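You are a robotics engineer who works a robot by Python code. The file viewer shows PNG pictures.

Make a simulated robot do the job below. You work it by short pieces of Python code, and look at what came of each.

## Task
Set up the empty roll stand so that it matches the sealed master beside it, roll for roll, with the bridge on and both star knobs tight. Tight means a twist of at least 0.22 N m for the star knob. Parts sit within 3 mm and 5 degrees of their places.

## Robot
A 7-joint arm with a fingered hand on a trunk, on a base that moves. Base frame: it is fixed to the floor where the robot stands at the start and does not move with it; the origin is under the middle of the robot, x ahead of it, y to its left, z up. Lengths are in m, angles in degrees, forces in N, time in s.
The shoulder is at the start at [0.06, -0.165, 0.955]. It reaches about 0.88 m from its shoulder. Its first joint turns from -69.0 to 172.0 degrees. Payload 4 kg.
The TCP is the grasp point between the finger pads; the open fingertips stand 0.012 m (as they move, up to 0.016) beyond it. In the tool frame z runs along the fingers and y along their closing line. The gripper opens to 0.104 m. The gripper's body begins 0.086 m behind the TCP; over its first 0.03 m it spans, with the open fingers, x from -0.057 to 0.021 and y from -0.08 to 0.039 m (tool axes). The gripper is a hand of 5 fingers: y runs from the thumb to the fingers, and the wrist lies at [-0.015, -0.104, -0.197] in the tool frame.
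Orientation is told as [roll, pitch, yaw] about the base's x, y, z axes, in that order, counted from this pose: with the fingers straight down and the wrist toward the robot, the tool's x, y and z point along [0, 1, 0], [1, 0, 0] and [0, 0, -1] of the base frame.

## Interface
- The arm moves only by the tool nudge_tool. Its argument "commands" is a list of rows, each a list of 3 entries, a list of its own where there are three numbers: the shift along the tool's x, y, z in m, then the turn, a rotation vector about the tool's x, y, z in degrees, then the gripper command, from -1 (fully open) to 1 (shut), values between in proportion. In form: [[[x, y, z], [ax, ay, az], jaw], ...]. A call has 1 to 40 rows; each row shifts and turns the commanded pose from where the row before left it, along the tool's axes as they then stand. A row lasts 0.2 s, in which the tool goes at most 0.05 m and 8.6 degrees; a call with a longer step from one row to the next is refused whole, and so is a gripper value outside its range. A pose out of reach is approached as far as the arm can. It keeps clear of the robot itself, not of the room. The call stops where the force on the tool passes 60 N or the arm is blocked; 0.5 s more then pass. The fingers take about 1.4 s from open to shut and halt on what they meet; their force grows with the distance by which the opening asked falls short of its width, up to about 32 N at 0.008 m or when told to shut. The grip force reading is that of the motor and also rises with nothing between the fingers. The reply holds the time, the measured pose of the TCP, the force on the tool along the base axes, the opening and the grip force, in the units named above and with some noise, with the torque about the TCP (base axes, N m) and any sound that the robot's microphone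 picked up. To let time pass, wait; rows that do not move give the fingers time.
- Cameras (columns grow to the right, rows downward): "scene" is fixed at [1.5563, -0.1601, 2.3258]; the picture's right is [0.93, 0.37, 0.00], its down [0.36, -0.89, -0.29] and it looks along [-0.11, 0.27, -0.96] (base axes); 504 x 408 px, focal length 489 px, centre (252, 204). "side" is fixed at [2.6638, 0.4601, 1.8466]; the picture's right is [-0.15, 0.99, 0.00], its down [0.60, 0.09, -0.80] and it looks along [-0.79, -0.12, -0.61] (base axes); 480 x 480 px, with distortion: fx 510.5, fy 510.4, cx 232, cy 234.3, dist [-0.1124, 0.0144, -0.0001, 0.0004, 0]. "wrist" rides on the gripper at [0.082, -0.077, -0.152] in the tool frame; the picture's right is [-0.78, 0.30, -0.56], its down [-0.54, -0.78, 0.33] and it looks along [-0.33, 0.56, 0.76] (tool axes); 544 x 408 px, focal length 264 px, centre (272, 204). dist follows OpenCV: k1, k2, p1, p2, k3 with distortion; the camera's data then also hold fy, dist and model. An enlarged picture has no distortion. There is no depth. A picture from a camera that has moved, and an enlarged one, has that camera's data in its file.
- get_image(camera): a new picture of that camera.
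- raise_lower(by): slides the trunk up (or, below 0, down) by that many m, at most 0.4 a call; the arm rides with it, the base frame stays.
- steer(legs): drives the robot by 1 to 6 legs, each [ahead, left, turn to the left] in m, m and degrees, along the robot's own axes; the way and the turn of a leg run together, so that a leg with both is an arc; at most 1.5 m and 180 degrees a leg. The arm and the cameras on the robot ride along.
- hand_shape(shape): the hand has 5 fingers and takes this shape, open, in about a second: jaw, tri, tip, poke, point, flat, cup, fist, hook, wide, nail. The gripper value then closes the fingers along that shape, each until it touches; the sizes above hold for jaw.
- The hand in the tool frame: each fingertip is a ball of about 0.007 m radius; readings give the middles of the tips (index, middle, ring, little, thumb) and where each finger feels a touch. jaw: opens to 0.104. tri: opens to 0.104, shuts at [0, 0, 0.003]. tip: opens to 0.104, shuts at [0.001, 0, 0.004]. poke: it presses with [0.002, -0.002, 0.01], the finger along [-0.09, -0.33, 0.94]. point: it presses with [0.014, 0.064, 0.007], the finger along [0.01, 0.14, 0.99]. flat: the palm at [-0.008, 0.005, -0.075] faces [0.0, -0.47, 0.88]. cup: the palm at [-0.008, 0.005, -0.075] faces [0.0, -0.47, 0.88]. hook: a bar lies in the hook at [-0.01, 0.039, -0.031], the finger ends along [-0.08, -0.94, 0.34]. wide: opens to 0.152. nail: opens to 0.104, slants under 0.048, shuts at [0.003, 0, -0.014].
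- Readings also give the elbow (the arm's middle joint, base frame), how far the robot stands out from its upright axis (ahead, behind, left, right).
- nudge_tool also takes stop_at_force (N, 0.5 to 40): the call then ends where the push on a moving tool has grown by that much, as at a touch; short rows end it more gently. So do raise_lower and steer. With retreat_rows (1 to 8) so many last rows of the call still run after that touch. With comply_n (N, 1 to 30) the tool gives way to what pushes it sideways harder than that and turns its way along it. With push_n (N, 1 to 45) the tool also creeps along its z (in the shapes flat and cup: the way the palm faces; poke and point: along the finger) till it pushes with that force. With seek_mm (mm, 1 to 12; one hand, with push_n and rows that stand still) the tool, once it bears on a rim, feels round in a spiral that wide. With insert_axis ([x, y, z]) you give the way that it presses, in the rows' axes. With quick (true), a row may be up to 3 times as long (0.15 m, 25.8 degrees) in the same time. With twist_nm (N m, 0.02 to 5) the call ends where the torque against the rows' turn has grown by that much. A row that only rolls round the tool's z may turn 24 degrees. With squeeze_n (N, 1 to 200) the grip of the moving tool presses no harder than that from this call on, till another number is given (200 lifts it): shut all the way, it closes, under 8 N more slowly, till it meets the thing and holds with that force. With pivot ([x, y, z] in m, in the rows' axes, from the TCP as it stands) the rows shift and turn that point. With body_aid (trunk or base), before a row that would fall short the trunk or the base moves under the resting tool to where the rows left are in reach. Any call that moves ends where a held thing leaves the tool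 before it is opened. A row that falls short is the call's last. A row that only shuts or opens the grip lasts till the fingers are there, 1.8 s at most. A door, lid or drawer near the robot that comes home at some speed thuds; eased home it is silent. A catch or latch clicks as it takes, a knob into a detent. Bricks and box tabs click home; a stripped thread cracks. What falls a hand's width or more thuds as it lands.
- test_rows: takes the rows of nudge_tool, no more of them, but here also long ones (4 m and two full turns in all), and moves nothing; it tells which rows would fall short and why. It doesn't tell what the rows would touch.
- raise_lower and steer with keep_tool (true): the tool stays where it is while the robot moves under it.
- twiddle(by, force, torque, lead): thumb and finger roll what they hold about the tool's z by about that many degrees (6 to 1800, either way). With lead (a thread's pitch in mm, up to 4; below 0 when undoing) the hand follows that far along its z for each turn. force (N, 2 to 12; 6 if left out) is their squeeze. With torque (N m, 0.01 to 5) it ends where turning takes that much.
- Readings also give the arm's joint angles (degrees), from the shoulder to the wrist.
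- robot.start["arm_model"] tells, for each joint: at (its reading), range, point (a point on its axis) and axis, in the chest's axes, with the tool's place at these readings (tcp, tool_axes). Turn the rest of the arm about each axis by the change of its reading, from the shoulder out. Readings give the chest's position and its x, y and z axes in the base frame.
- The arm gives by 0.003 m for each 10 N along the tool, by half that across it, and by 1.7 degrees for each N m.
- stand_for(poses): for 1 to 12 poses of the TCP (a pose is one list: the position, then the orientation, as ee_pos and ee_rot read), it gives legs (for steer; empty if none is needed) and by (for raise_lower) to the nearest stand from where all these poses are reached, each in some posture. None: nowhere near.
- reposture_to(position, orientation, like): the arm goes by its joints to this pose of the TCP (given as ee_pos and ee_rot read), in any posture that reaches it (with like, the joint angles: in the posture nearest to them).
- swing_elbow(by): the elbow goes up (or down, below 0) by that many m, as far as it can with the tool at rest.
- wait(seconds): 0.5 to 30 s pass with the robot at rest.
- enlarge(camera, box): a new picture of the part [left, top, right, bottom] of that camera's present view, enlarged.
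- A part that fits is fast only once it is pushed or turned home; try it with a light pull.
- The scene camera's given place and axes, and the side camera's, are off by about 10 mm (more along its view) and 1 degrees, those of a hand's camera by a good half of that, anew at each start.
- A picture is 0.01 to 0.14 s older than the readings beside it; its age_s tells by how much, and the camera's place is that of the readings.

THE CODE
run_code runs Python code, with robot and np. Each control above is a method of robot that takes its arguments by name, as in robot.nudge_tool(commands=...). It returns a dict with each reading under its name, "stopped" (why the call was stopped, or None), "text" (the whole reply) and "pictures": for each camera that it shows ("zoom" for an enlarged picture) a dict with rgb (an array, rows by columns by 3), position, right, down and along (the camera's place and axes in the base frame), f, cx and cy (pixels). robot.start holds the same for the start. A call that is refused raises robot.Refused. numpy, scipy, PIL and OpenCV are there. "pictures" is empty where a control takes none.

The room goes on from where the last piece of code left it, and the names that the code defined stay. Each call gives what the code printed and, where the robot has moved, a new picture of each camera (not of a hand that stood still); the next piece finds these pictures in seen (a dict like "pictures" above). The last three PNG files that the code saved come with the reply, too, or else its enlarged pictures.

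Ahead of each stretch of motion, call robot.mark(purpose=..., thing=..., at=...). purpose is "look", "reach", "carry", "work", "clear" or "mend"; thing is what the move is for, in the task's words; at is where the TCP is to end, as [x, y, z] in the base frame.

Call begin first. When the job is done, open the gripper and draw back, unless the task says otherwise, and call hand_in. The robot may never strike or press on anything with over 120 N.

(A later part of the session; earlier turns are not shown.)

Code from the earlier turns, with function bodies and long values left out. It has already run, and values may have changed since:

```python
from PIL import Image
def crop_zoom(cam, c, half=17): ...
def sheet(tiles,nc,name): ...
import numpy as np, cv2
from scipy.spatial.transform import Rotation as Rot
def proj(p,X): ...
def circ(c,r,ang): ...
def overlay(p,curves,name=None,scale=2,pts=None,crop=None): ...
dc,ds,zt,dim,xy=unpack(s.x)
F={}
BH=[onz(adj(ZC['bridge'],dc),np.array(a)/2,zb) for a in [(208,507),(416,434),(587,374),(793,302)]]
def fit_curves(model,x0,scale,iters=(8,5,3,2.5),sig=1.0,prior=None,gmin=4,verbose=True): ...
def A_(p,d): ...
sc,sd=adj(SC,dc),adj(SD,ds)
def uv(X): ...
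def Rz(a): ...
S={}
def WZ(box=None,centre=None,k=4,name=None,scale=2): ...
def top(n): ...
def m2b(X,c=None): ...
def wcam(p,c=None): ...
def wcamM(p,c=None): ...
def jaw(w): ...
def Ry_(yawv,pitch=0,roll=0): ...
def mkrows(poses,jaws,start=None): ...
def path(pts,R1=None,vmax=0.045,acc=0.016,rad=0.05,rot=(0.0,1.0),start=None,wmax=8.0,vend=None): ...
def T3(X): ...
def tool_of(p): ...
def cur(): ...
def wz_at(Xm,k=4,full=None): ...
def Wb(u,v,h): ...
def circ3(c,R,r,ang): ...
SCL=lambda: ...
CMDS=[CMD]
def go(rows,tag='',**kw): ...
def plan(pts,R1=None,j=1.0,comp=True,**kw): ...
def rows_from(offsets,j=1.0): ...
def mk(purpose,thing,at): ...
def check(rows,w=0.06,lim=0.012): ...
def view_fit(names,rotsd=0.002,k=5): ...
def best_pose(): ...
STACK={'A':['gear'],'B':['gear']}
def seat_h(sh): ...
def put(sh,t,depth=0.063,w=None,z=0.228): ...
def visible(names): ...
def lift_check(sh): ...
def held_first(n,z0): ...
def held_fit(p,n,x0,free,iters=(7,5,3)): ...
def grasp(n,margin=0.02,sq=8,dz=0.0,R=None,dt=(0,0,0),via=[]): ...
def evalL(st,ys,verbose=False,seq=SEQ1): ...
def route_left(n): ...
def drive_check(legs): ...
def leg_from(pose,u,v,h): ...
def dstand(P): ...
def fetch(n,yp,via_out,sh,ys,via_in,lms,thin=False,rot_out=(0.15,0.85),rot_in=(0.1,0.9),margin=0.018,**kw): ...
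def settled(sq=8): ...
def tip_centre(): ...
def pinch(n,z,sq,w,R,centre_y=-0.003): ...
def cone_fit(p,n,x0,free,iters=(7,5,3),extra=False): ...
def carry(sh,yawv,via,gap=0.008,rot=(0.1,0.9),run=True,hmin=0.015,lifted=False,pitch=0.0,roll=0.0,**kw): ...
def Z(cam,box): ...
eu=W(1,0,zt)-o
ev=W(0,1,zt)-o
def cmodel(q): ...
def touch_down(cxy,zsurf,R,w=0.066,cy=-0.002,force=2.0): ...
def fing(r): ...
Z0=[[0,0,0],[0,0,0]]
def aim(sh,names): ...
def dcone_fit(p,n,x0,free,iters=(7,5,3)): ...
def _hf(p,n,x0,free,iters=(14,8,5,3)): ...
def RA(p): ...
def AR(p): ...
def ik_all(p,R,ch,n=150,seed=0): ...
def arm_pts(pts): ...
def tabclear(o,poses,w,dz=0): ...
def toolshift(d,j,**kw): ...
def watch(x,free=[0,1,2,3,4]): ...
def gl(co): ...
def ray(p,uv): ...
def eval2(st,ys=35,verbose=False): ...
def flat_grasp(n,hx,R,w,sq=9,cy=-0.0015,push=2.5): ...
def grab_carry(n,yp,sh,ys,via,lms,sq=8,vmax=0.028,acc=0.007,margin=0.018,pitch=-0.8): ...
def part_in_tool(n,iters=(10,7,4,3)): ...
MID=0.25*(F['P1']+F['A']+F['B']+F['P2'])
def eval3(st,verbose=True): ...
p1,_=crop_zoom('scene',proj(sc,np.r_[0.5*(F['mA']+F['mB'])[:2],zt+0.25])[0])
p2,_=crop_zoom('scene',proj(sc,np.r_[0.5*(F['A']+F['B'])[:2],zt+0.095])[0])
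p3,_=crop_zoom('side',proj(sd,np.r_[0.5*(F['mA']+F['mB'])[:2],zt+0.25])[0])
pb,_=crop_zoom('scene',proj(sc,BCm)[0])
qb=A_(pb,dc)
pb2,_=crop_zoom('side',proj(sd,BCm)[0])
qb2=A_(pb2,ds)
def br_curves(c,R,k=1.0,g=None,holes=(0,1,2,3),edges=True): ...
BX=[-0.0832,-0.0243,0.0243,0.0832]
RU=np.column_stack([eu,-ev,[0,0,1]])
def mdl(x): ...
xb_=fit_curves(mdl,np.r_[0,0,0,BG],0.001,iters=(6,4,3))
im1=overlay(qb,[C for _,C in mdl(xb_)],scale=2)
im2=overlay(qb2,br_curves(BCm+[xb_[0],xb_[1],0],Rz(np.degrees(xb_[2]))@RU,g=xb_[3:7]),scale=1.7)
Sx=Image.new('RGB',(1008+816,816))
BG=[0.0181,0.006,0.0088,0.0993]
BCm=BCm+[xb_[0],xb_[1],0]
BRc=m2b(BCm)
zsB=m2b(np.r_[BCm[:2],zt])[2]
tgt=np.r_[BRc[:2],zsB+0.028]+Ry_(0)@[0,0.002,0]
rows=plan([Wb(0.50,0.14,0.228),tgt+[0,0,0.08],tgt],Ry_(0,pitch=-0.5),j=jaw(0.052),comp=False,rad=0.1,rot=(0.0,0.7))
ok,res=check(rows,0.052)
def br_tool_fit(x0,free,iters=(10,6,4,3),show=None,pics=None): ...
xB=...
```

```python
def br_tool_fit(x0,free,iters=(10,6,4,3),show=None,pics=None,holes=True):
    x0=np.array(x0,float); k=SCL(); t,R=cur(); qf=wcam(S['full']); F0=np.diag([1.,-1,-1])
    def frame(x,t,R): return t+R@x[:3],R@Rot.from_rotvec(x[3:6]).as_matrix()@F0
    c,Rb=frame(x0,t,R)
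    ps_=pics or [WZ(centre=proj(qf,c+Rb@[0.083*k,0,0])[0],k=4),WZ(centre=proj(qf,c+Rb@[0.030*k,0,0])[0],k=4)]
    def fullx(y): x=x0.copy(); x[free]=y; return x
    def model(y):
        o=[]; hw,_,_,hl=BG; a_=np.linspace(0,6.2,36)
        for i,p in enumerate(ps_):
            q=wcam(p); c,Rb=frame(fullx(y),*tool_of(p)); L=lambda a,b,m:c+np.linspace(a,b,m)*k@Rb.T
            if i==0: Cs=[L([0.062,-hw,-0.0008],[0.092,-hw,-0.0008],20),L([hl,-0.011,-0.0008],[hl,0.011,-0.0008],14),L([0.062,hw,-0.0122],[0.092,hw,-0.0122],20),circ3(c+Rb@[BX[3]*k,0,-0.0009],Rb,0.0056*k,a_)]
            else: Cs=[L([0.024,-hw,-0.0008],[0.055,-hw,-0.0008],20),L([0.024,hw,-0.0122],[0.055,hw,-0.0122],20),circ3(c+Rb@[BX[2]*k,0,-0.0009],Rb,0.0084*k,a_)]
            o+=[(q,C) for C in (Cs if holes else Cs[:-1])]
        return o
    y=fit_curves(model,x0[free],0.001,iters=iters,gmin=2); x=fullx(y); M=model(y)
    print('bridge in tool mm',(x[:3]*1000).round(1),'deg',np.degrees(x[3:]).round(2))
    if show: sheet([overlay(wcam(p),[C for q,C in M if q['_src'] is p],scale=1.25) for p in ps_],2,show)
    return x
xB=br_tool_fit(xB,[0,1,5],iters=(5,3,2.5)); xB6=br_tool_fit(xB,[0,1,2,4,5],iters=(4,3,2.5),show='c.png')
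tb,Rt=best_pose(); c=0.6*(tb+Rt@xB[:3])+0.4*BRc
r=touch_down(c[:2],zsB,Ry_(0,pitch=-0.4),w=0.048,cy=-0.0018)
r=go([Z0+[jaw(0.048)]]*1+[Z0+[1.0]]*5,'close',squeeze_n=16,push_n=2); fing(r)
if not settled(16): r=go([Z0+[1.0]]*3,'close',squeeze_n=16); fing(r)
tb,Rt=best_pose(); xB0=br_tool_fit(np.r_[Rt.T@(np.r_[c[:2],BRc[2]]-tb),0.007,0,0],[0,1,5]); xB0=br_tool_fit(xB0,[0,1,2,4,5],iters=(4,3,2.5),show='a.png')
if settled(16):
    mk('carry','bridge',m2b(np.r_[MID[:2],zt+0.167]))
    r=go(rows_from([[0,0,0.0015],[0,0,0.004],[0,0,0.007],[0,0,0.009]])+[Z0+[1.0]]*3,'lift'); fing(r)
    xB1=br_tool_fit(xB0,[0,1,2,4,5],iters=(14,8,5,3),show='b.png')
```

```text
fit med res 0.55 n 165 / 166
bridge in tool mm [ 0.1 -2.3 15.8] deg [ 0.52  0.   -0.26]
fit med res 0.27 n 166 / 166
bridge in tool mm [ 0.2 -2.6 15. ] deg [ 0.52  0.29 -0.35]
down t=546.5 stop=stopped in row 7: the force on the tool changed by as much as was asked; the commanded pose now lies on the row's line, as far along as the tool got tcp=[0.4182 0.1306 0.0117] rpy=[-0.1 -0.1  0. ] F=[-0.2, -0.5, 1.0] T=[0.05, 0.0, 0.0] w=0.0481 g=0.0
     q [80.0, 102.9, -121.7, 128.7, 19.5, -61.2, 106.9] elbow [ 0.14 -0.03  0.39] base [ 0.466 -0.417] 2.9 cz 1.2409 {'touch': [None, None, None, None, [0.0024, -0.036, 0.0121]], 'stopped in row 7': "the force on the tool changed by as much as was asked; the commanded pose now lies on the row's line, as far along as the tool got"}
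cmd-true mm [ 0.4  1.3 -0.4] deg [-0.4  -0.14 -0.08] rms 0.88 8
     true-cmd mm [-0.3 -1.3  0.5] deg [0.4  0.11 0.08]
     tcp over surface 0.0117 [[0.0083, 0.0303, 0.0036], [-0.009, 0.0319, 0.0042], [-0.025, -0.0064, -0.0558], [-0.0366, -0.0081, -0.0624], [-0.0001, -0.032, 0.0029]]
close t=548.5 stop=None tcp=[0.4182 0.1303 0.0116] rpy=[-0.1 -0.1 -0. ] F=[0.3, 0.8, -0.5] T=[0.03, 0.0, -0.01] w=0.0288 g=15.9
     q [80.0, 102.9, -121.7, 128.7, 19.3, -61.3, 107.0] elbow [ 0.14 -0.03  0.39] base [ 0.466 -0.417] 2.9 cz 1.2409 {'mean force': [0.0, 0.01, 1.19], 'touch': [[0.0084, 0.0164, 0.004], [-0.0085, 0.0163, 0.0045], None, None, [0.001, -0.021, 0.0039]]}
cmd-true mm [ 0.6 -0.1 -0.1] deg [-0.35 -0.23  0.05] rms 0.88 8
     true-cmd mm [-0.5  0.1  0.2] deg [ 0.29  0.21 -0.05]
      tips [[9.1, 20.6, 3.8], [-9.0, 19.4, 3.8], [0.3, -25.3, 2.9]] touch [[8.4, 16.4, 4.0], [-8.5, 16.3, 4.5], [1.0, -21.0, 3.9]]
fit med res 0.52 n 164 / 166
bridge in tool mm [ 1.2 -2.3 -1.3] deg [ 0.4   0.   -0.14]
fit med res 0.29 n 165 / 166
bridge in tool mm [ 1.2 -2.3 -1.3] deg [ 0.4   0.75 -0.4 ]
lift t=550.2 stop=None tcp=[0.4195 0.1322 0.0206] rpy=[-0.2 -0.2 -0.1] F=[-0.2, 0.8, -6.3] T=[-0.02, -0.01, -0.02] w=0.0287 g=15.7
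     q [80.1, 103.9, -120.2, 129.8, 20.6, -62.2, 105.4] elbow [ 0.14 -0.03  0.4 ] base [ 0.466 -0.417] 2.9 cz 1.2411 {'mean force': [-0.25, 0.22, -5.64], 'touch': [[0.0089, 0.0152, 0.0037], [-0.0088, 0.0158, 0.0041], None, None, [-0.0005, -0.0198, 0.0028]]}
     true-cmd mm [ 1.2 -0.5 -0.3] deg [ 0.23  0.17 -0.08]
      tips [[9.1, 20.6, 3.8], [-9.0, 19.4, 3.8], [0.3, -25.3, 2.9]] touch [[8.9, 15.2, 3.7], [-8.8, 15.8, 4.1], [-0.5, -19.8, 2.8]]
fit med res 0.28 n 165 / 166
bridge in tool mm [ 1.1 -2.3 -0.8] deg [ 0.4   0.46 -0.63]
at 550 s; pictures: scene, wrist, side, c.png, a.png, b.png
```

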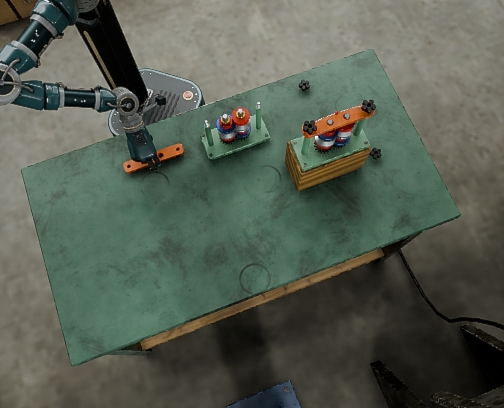

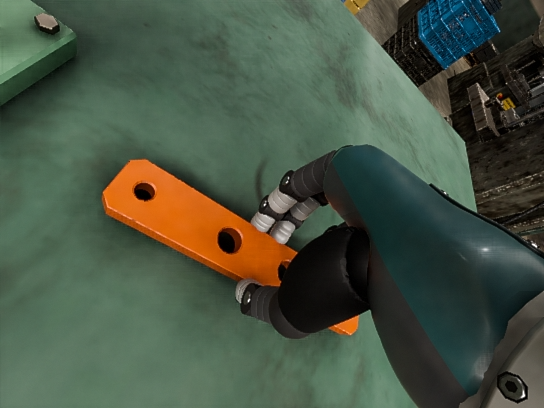

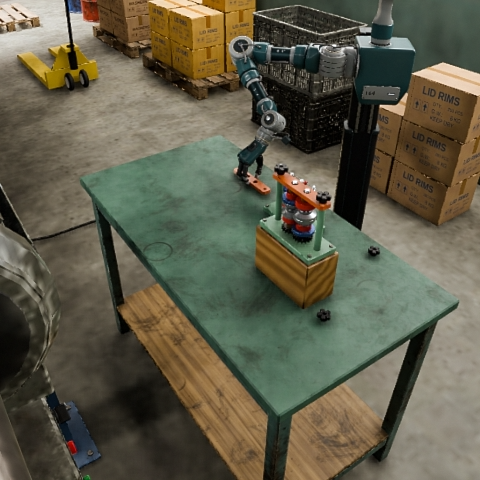

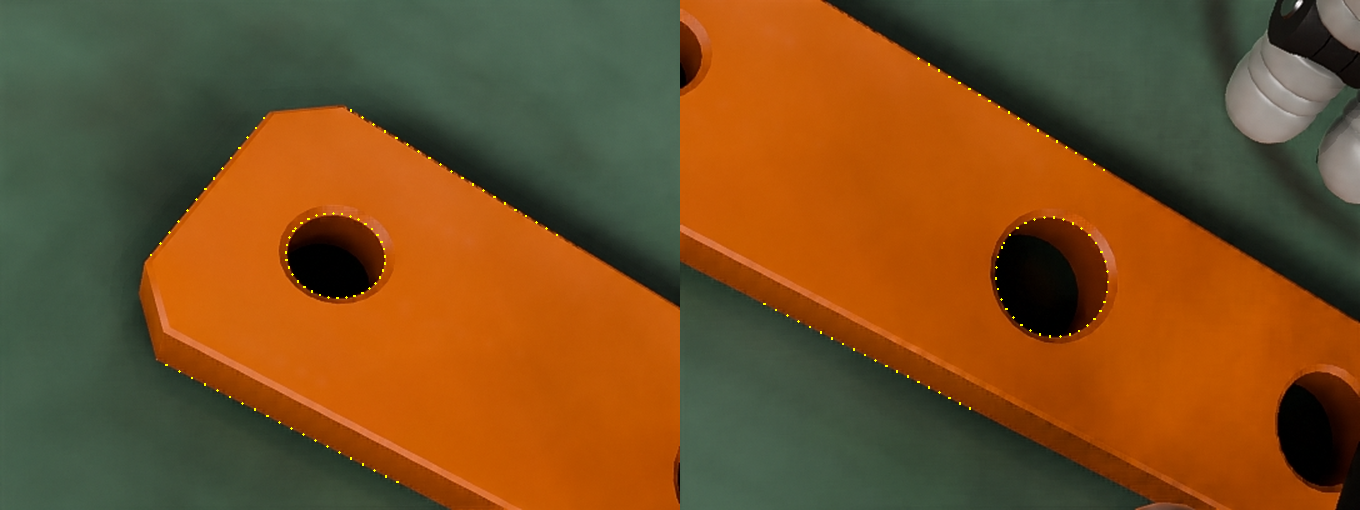

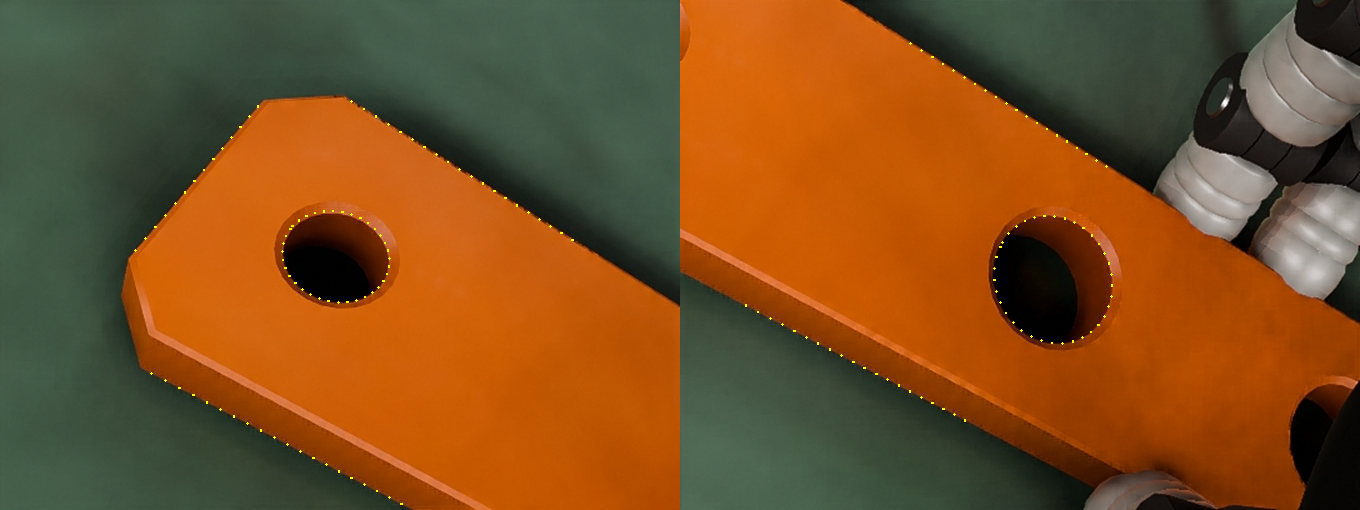

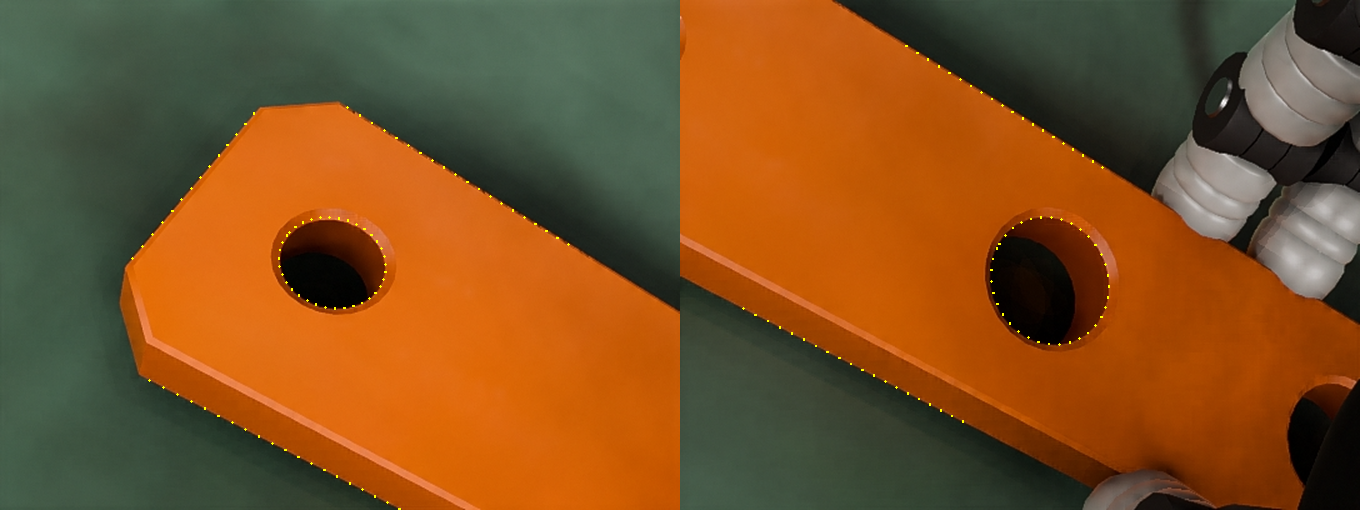

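```python
MIDb=m2b(np.r_[MID[:2],zt+0.179]); RB=Ry_(0,pitch=-0.4)
def br_hover(x,gap):
    Rb=Rot.from_rotvec([0,0,x[5]]).as_matrix(); R=RB@Rb.T
    return MIDb+[0,0,gap+0.013*SCL()]-R@x[:3],R
hov,Rh=br_hover(xB1,0.008)
rows=plan([Wb(0.435,0.135,0.09)],None,comp=False,vmax=0.018,acc=0.005); ok,res=check(rows,0.036)
r=go(rows,'lift'); fing(r); xB2=br_tool_fit(xB1,[0,1,2,4,5],iters=(8,5,3),show='a.png')
if not r['stopped'] and xB2[2]-xB1[2]<0.0006 and abs(xB2[4])<0.03:
    hov,Rh=br_hover(xB2,0.008)
    ps=path([Wb(0.465,0.14,0.222),hov+[0,0,0.022],hov],Rh,start=CMDS[0],rad=0.04,vmax=0.02,acc=0.005); rows=mkrows(ps,[1.0]*len(ps),start=CMDS[0])
    Pb=T3(np.array([p_ for p_,_ in ps])); print('lowest bridge bottom once past P1',min(z_-0.012 for u_,v_,z_ in Pb if u_+0.1>0.595).round(4))
    ok,res=check(rows,0.036)
    if ok:
        r=go(rows,'carry'); fing(r); xB3=br_tool_fit(xB2,[0,1,2,4,5],iters=(8,5,3),show='b.png')
```

```text
sim [  84.  108. -109.  135.   34.  -70.   94.] [ 0.12 -0.05  0.4 ] {'armM': 0.441, 'armS': 0.193, 'handM': 0.366, 'handS': 0.12, 'err': 0.0, 'tab': 0.183, 'dq': 2.878}
7 rows: every row is in reach
lift t=552.5 stop=None tcp=[0.4349 0.1343 0.0908] rpy=[-0.1 -0.3 -0. ] F=[-0.4, 0.8, -5.7] T=[-0.02, -0.04, 0.01] w=0.0287 g=16.2
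     q [81.9, 107.1, -108.7, 134.6, 32.3, -68.9, 95.6] elbow [ 0.13 -0.04  0.41] base [ 0.466 -0.417] 2.9 cz 1.25 {'touch': [[0.0102, 0.0164, 0.004], [-0.0086, 0.0158, 0.004], None, None, [-0.0001, -0.0195, 0.0032]]}
     true-cmd mm [-0.2  0.6 -1. ] deg [ 0.23  0.16 -0.04]
      tips [[9.1, 20.6, 3.8], [-9.0, 19.4, 3.8], [0.3, -25.3, 2.9]] touch [[10.2, 16.4, 4.0], [-8.6, 15.8, 4.0], [-0.1, -19.5, 3.2]]
fit med res 0.31 n 166 / 166
bridge in tool mm [ 1.2 -2.3 -0.8] deg [ 0.4   0.13 -0.63]
lowest bridge bottom once past P1 0.1873
sim [ 89.  62. -90. 114.  53. -98. 101.] [0.36 0.09 0.4 ] {'armM': 0.266, 'armS': 0.189, 'handM': 0.148, 'handS': 0.025, 'err': 0.0, 'tab': 0.254, 'dq': 4.173}
22 rows: every row is in reach
carry t=557.7 stop=None tcp=[0.692  0.1507 0.1961] rpy=[-0.2 -0.1 -0.5] F=[0.3, 0.4, -6.2] T=[-0.01, 0.0, 0.0] w=0.0289 g=16.0
     q [87.3, 61.7, -89.2, 114.2, 51.7, -97.7, 101.4] elbow [0.36 0.09 0.4 ] base [ 0.466 -0.417] 2.9 cz 1.2564 {'touch': [[0.0089, 0.0161, 0.0039], [-0.0099, 0.0163, 0.0035], None, None, [-0.0002, -0.0192, 0.0039]]}
     true-cmd mm [-0.3  0.1 -3.5] deg [0.12 0.38 0.13]
      tips [[9.1, 20.6, 3.8], [-9.0, 19.4, 3.8], [0.8, -25.6, 3.6]] touch [[8.9, 16.1, 3.9], [-9.9, 16.3, 3.5], [-0.2, -19.2, 3.9]]
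fit med res 0.29 n 166 / 166
bridge in tool mm [ 1.4 -2.2 -0.5] deg [ 0.4   0.05 -0.09]
at 558 s; pictures: scene, wrist, side, a.png, b.png
```

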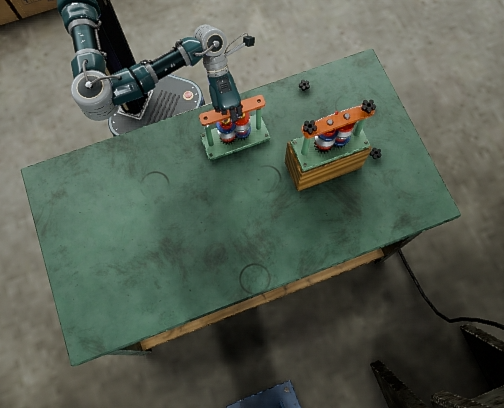

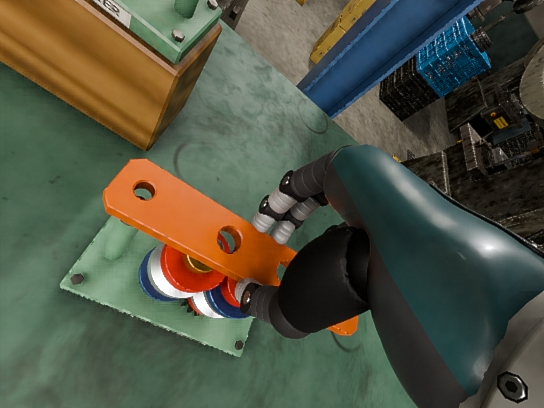

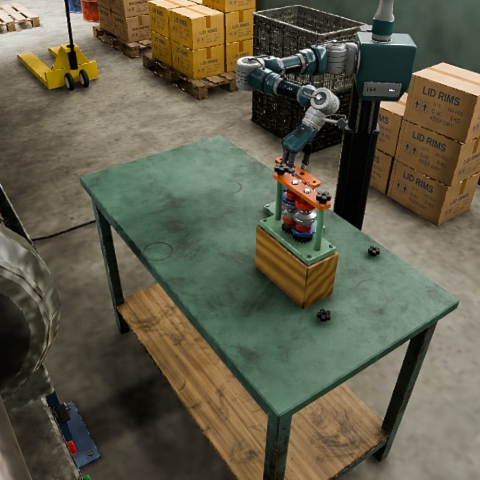

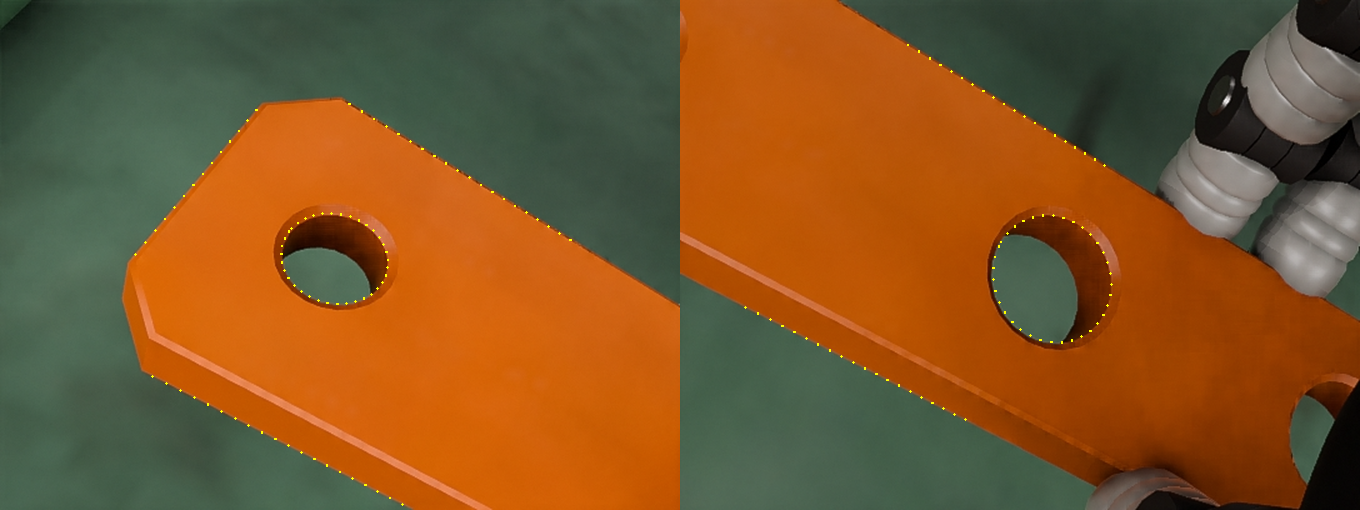

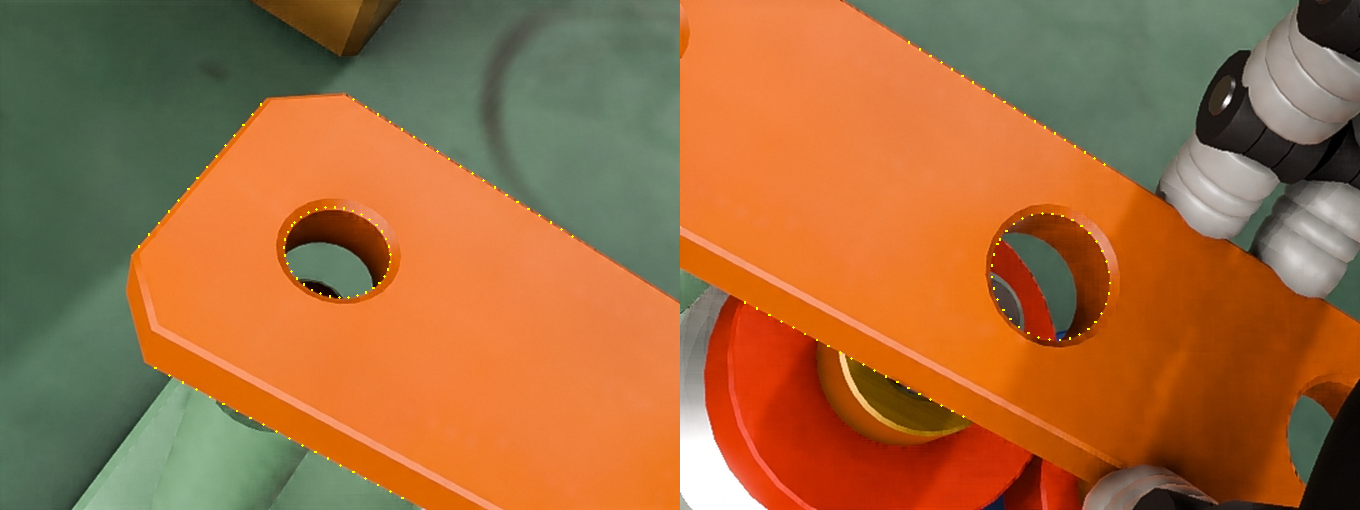

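```python
def br_scene_fit(zc,show='a.png',free=[0,1,3],x0=None):
    c0_=np.r_[MID[:2],zt+zc]; p,_=crop_zoom('scene',proj(sc,c0_)[0]); q=A_(p,dc); hw,r1,r2,hl=BG; a_=np.linspace(0,6.2,36); x0=np.zeros(5) if x0 is None else np.array(x0,float)
    def fx(y): x=x0.copy(); x[free]=y; return x
    def mdl(y):
        x=fx(y); R=Rz(np.degrees(x[3]))@RU@Rot.from_rotvec([0,x[4],0]).as_matrix(); c=c0_+x[0]*eu+x[1]*ev+[0,0,x[2]]; L=lambda a,b,m:c+np.linspace(a,b,m)@R.T; o=[]
        for s in(1,-1):
            o+=[circ3(c+R@[s*BX[3],0,0],R,r1,a_),L([s*0.05,hw,0],[s*0.09,hw,0],20),L([s*hl,-0.008,0],[s*hl,0.008,0],10),L([s*0.05,-hw,-0.0125],[s*0.09,-hw,-0.0125],20)]
        return [(q,C) for C in o]
    y=fit_curves(mdl,x0[free],0.001,iters=(10,6,4,3)); x=fx(y); print('bridge - stand: u,v,z mm',(x[:3]*1000).round(1),'yaw,tilt deg',np.degrees(x[3:]).round(2))
    cc=proj(q,c0_)[0]; overlay(q,[C for _,C in mdl(y)],show,scale=2.6,crop=[max(0,cc[0]-230),max(0,cc[1]-130),min(504,cc[0]+230),min(408,cc[1]+190)]); return x
tb,Rt=best_pose(); cb=T3(tb+Rt@xB3[:3])[0]; print('by pose',cb,'mid',uv(MID))
xs_=br_scene_fit(cb[2])
d,p,ims=view_fit(['botP2']); 
qf=wcamM(S['full']); pA=wz_at(F['P2'],5); pB=wz_at(F['B'],5); a_=np.linspace(0,6.28,60)
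ims=[overlay(wcamM(pA),[circ(F['P2'],0.0038,a_),circ(F['P2']-[0,0,0.0012],0.005,a_),circ(F['P2']-[0,0,0.024],0.009,a_)],scale=1.25),overlay(wcamM(pB),[circ(F['B'],0.0058,a_),circ(F['B']-[0,0,0.003],0.0075,a_),circ(np.r_[F['B'][:2],zt+seat_h('B')],0.0135,a_)],scale=1.25)]
sheet(ims,2,'b.png')
```

```text
by pose [0.6933 0.1492 0.1962] mid [0.6933 0.1494]
fit med res 0.5 n 172 / 172
bridge - stand: u,v,z mm [ 0.4 -0.4  0. ] yaw,tilt deg [-1.2  0. ]
fit med res 0.93 n 17 / 30
3dof [ 1.9 -2.3 -8.5] 6dof [ 52.5 -44.9 -41.3] [7.42 8.93 0.36]
at 558 s; pictures: a.png, b.png
```

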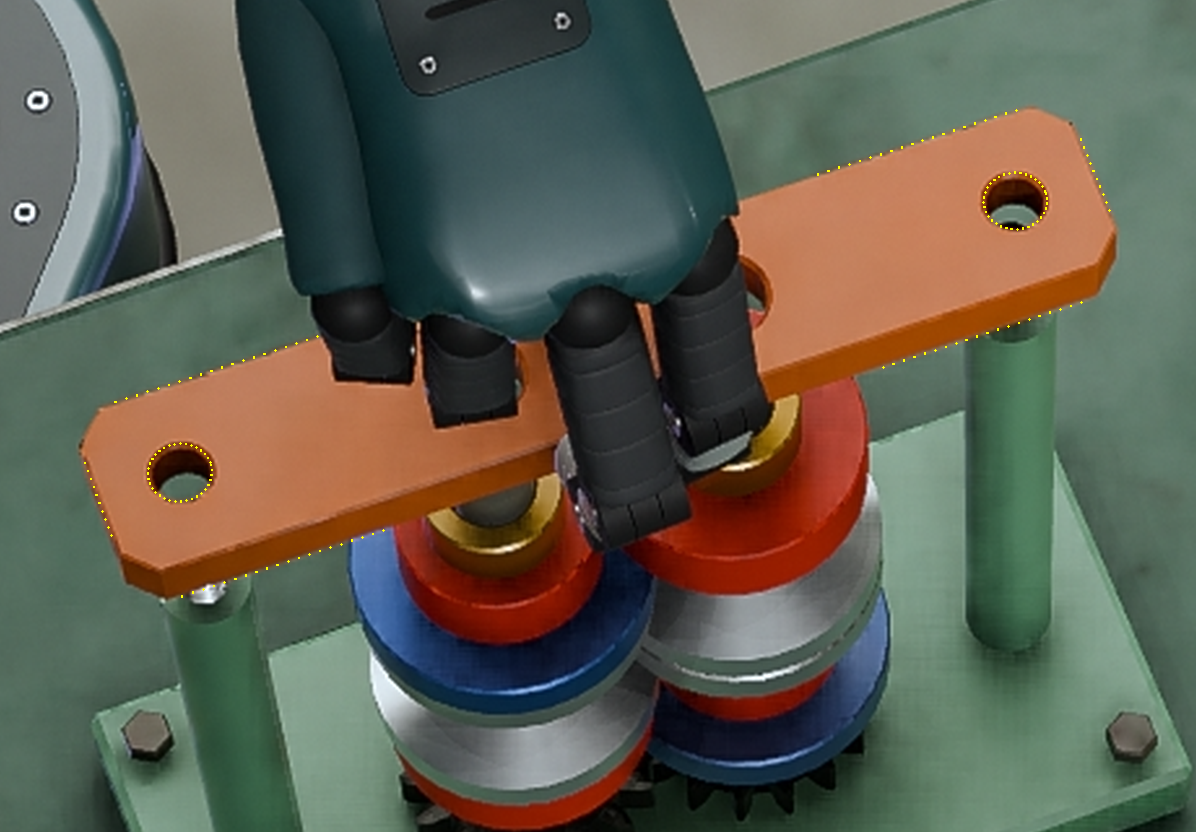

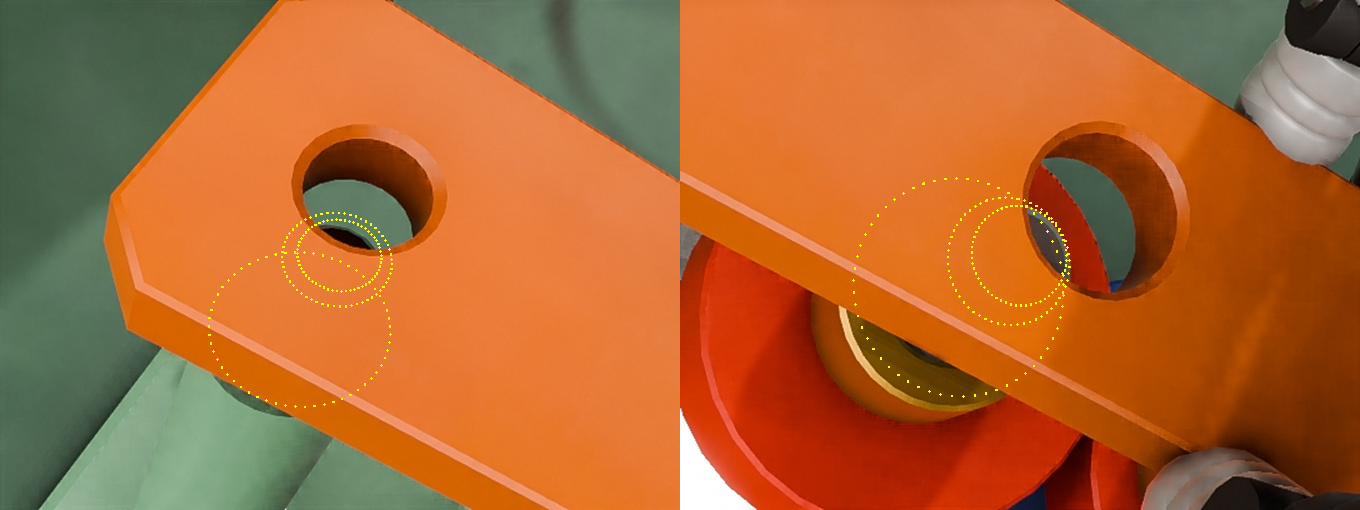

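```python
c,Rc=CMDS[0]; ctr=c+Rc@xB3[:3]; Rn=Rz(1.15)@Rc; cn=ctr-Rn@xB3[:3]-0.0004*eu+0.0002*ev+[0,0,-0.0005]
r=go(mkrows([(cn,Rn),(cn,Rn)],[1.0,1.0],start=CMDS[0]),'square')
tb,Rt=best_pose(); cb=T3(tb+Rt@xB3[:3])[0]; print('by pose',cb); xs_=br_scene_fit(cb[2])
if np.abs(xs_[:2]).max()<0.0011 and abs(np.degrees(xs_[3]))<0.5:
    dxy=-0.7*(xs_[0]*eu+xs_[1]*ev); g=cb[2]-0.013-0.179; tot=(cb[2]-0.168)*SCL()+0.005
    zs_=[g*0.5,g+0.001,g+0.004,g+0.007,g+0.010]; zs_+=list(np.linspace(zs_[-1],tot,8)[1:])
    r=go(rows_from([dxy+[0,0,-z_] for z_ in zs_]),'lower',stop_at_force=8); fing(r)
    xB4=br_tool_fit(xB3,[0,1,2,4,5],iters=(10,6,3),show='b.png'); tb,Rt=best_pose(); cb=T3(tb+Rt@xB4[:3])[0]; print('by pose',cb); br_scene_fit(cb[2],show='c.png',free=[0,1,3,4])
```

```text
square t=558.2 stop=None tcp=[0.6921 0.1516 0.1992] rpy=[-0.3 -0.1  0.6] F=[0.4, -0.5, -5.6] T=[-0.01, 0.01, -0.01] w=0.0289 g=16.4
     q [87.5, 62.1, -89.1, 114.4, 51.8, -97.2, 100.2] elbow [0.35 0.09 0.4 ] base [ 0.466 -0.417] 2.9 cz 1.2564 {'touch': [[0.009, 0.0157, 0.0036], [-0.0096, 0.0158, 0.0041], None, None, [0.0007, -0.0201, 0.0033]]}
     true-cmd mm [ 0.3  0.3 -0.6] deg [0.06 0.52 0.07]
by pose [0.6936 0.1496 0.1986]
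fit med res 0.54 n 171 / 172
bridge - stand: u,v,z mm [-0.2  0.6  0. ] yaw,tilt deg [-0.04  0.  ]
lower t=560.8 stop=None tcp=[0.6928 0.1521 0.1662] rpy=[-0.1 -0.2  0.5] F=[-1.4, -1.1, -1.9] T=[0.01, -0.01, -0.03] w=0.0278 g=16.1
     q [83.8, 61.6, -90.2, 113.7, 48.6, -94.5, 102.3] elbow [0.36 0.09 0.39] base [ 0.466 -0.417] 2.9 cz 1.2569 {'touch': [[0.0102, 0.0147, 0.0039], [-0.0087, 0.016, 0.0038], None, None, [0.0012, -0.0202, 0.0032]]}
     true-cmd mm [ 0.9 -0.4  3. ] deg [ 0.02  0.18 -0.04]
      tips [[10.3, 19.9, 3.5], [-9.0, 19.4, 3.8], [0.8, -25.6, 3.6]] touch [[10.2, 14.7, 3.9], [-8.7, 16.0, 3.8], [1.2, -20.2, 3.2]]
fit med res 0.23 n 144 / 166
bridge in tool mm [ 1.7 -2.7 -0.9] deg [ 0.4   0.47 -0.07]
by pose [0.694  0.1497 0.167 ]
fit med res 0.44 n 159 / 172
bridge - stand: u,v,z mm [0.9 0.1 0. ] yaw,tilt deg [0.74 1.02]
at 561 s; pictures: scene, wrist, side, a.png, b.png, c.png
```

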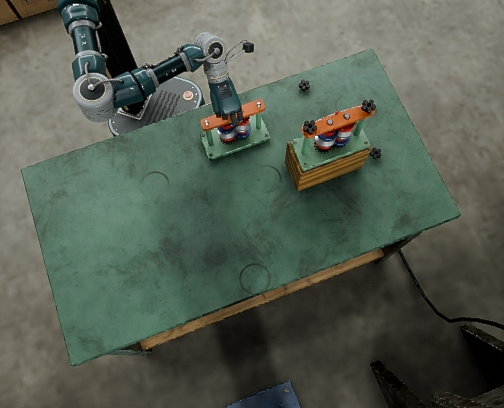

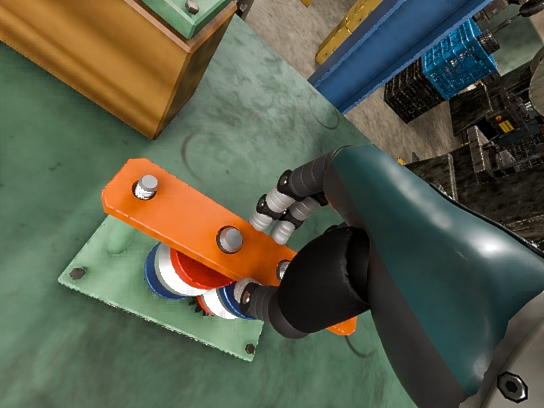

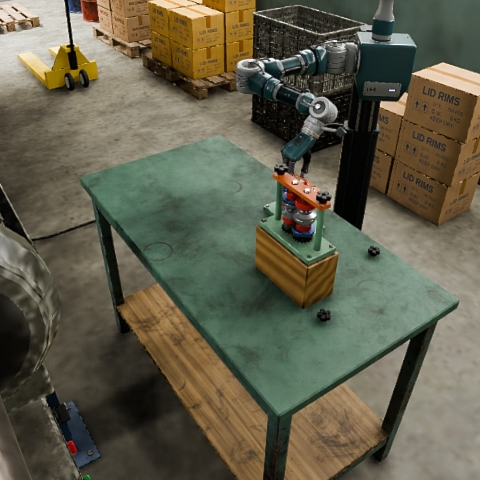

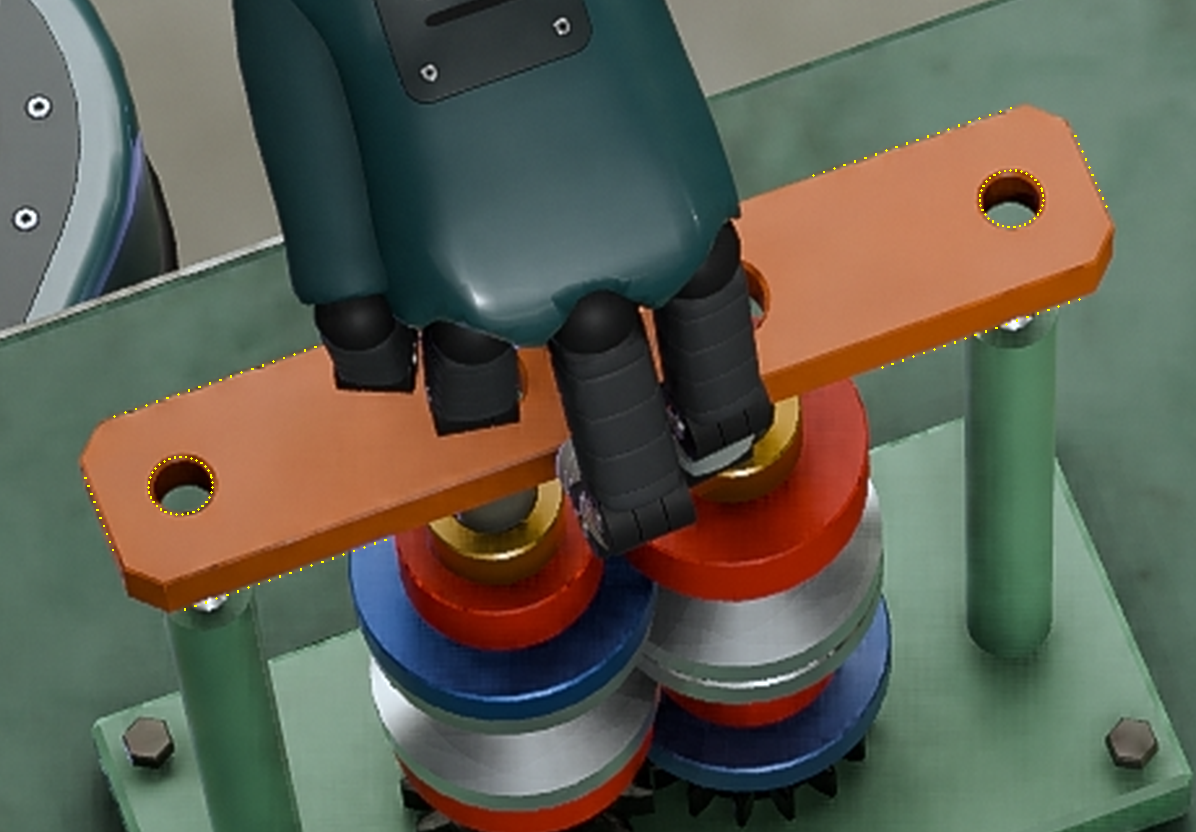

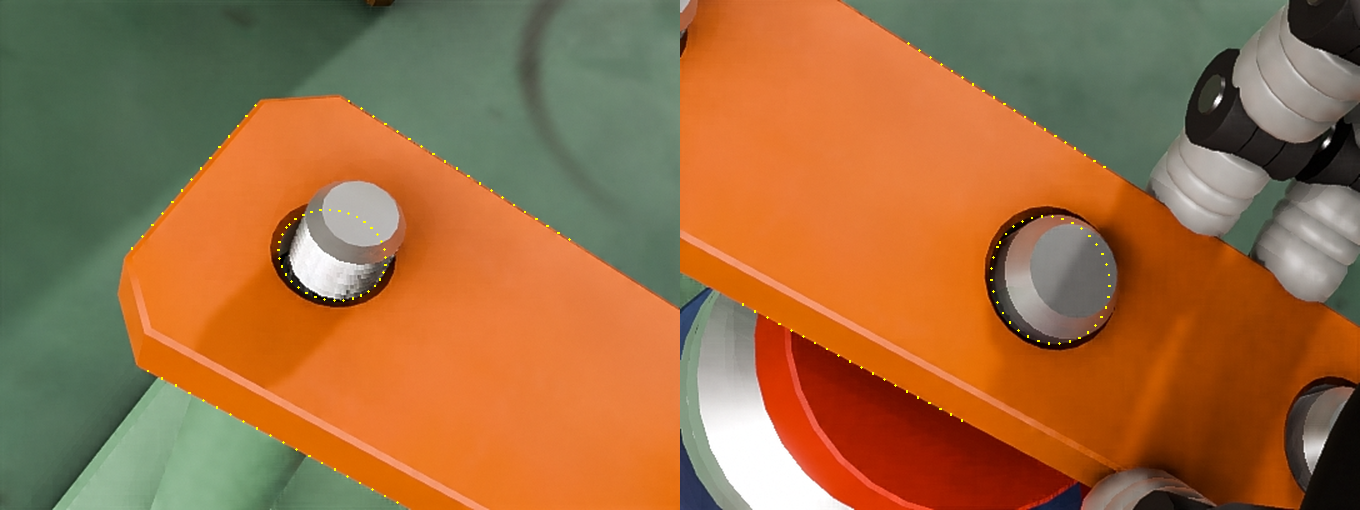

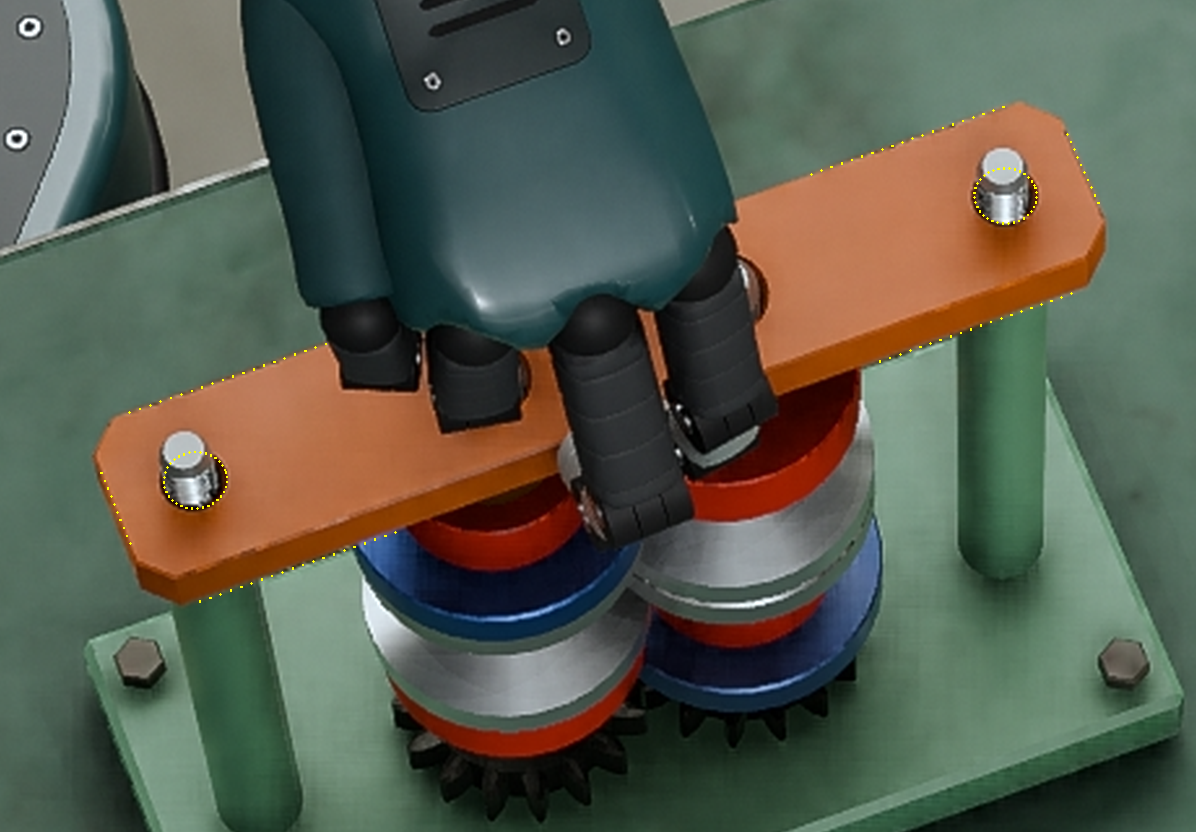

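```python
tgt=np.r_[cur()[0][:2],Wb(0,0,0.222)[2]]; mk('clear','bridge',tgt)
r=go([Z0+[jaw(0.05)]]+plan([tgt],j=jaw(0.05)),'release'); print([l for l in r['text'].split('\n') if 'sound' in l.lower()])
br_scene_fit(0.168,show='c.png',free=[0,1,3])
ims=[]
for n_ in('knob1','knob2','mK2'):
    X=top(n_)
    for cam,cc,dd_ in(('scene',sc,dc),('side',sd,ds)):
        p,_=crop_zoom(cam,proj(cc,X)[0]); q_=A_(p,dd_); c_=proj(q_,X-[0,0,0.008])[0]
        ims.append(Image.fromarray(p['rgb']).crop([int(c_[0]-60),int(c_[1]-60),int(c_[0]+60),int(c_[1]+60)]).resize((420,420),Image.LANCZOS))
sheet(ims[0::2]+ims[1::2],3,'a.png')
pz=wz_at(F['P2'],6); Image.fromarray(pz['rgb']).resize((1088,816),Image.LANCZOS).save('b.png')
```

```text
release t=563.8 stop=None tcp=[0.6927 0.1524 0.22  ] rpy=[-0.1 -0.1  0.6] F=[0.3, -0.1, -0.5] T=[0.0, -0.03, 0.0] w=0.0488 g=0.0
     q [88.1, 62.0, -86.0, 114.1, 53.3, -99.6, 98.2] elbow [0.36 0.09 0.4 ] base [ 0.466 -0.417] 2.9 cz 1.2568 
     true-cmd mm [ 0.5 -1.  -1.2] deg [0.16 0.37 0.06]
[]
fit med res 0.46 n 160 / 172
bridge - stand: u,v,z mm [0.8 0.5 0. ] yaw,tilt deg [0.21 0.  ]
at 564 s; pictures: scene, wrist, side, c.png, a.png, b.png
```

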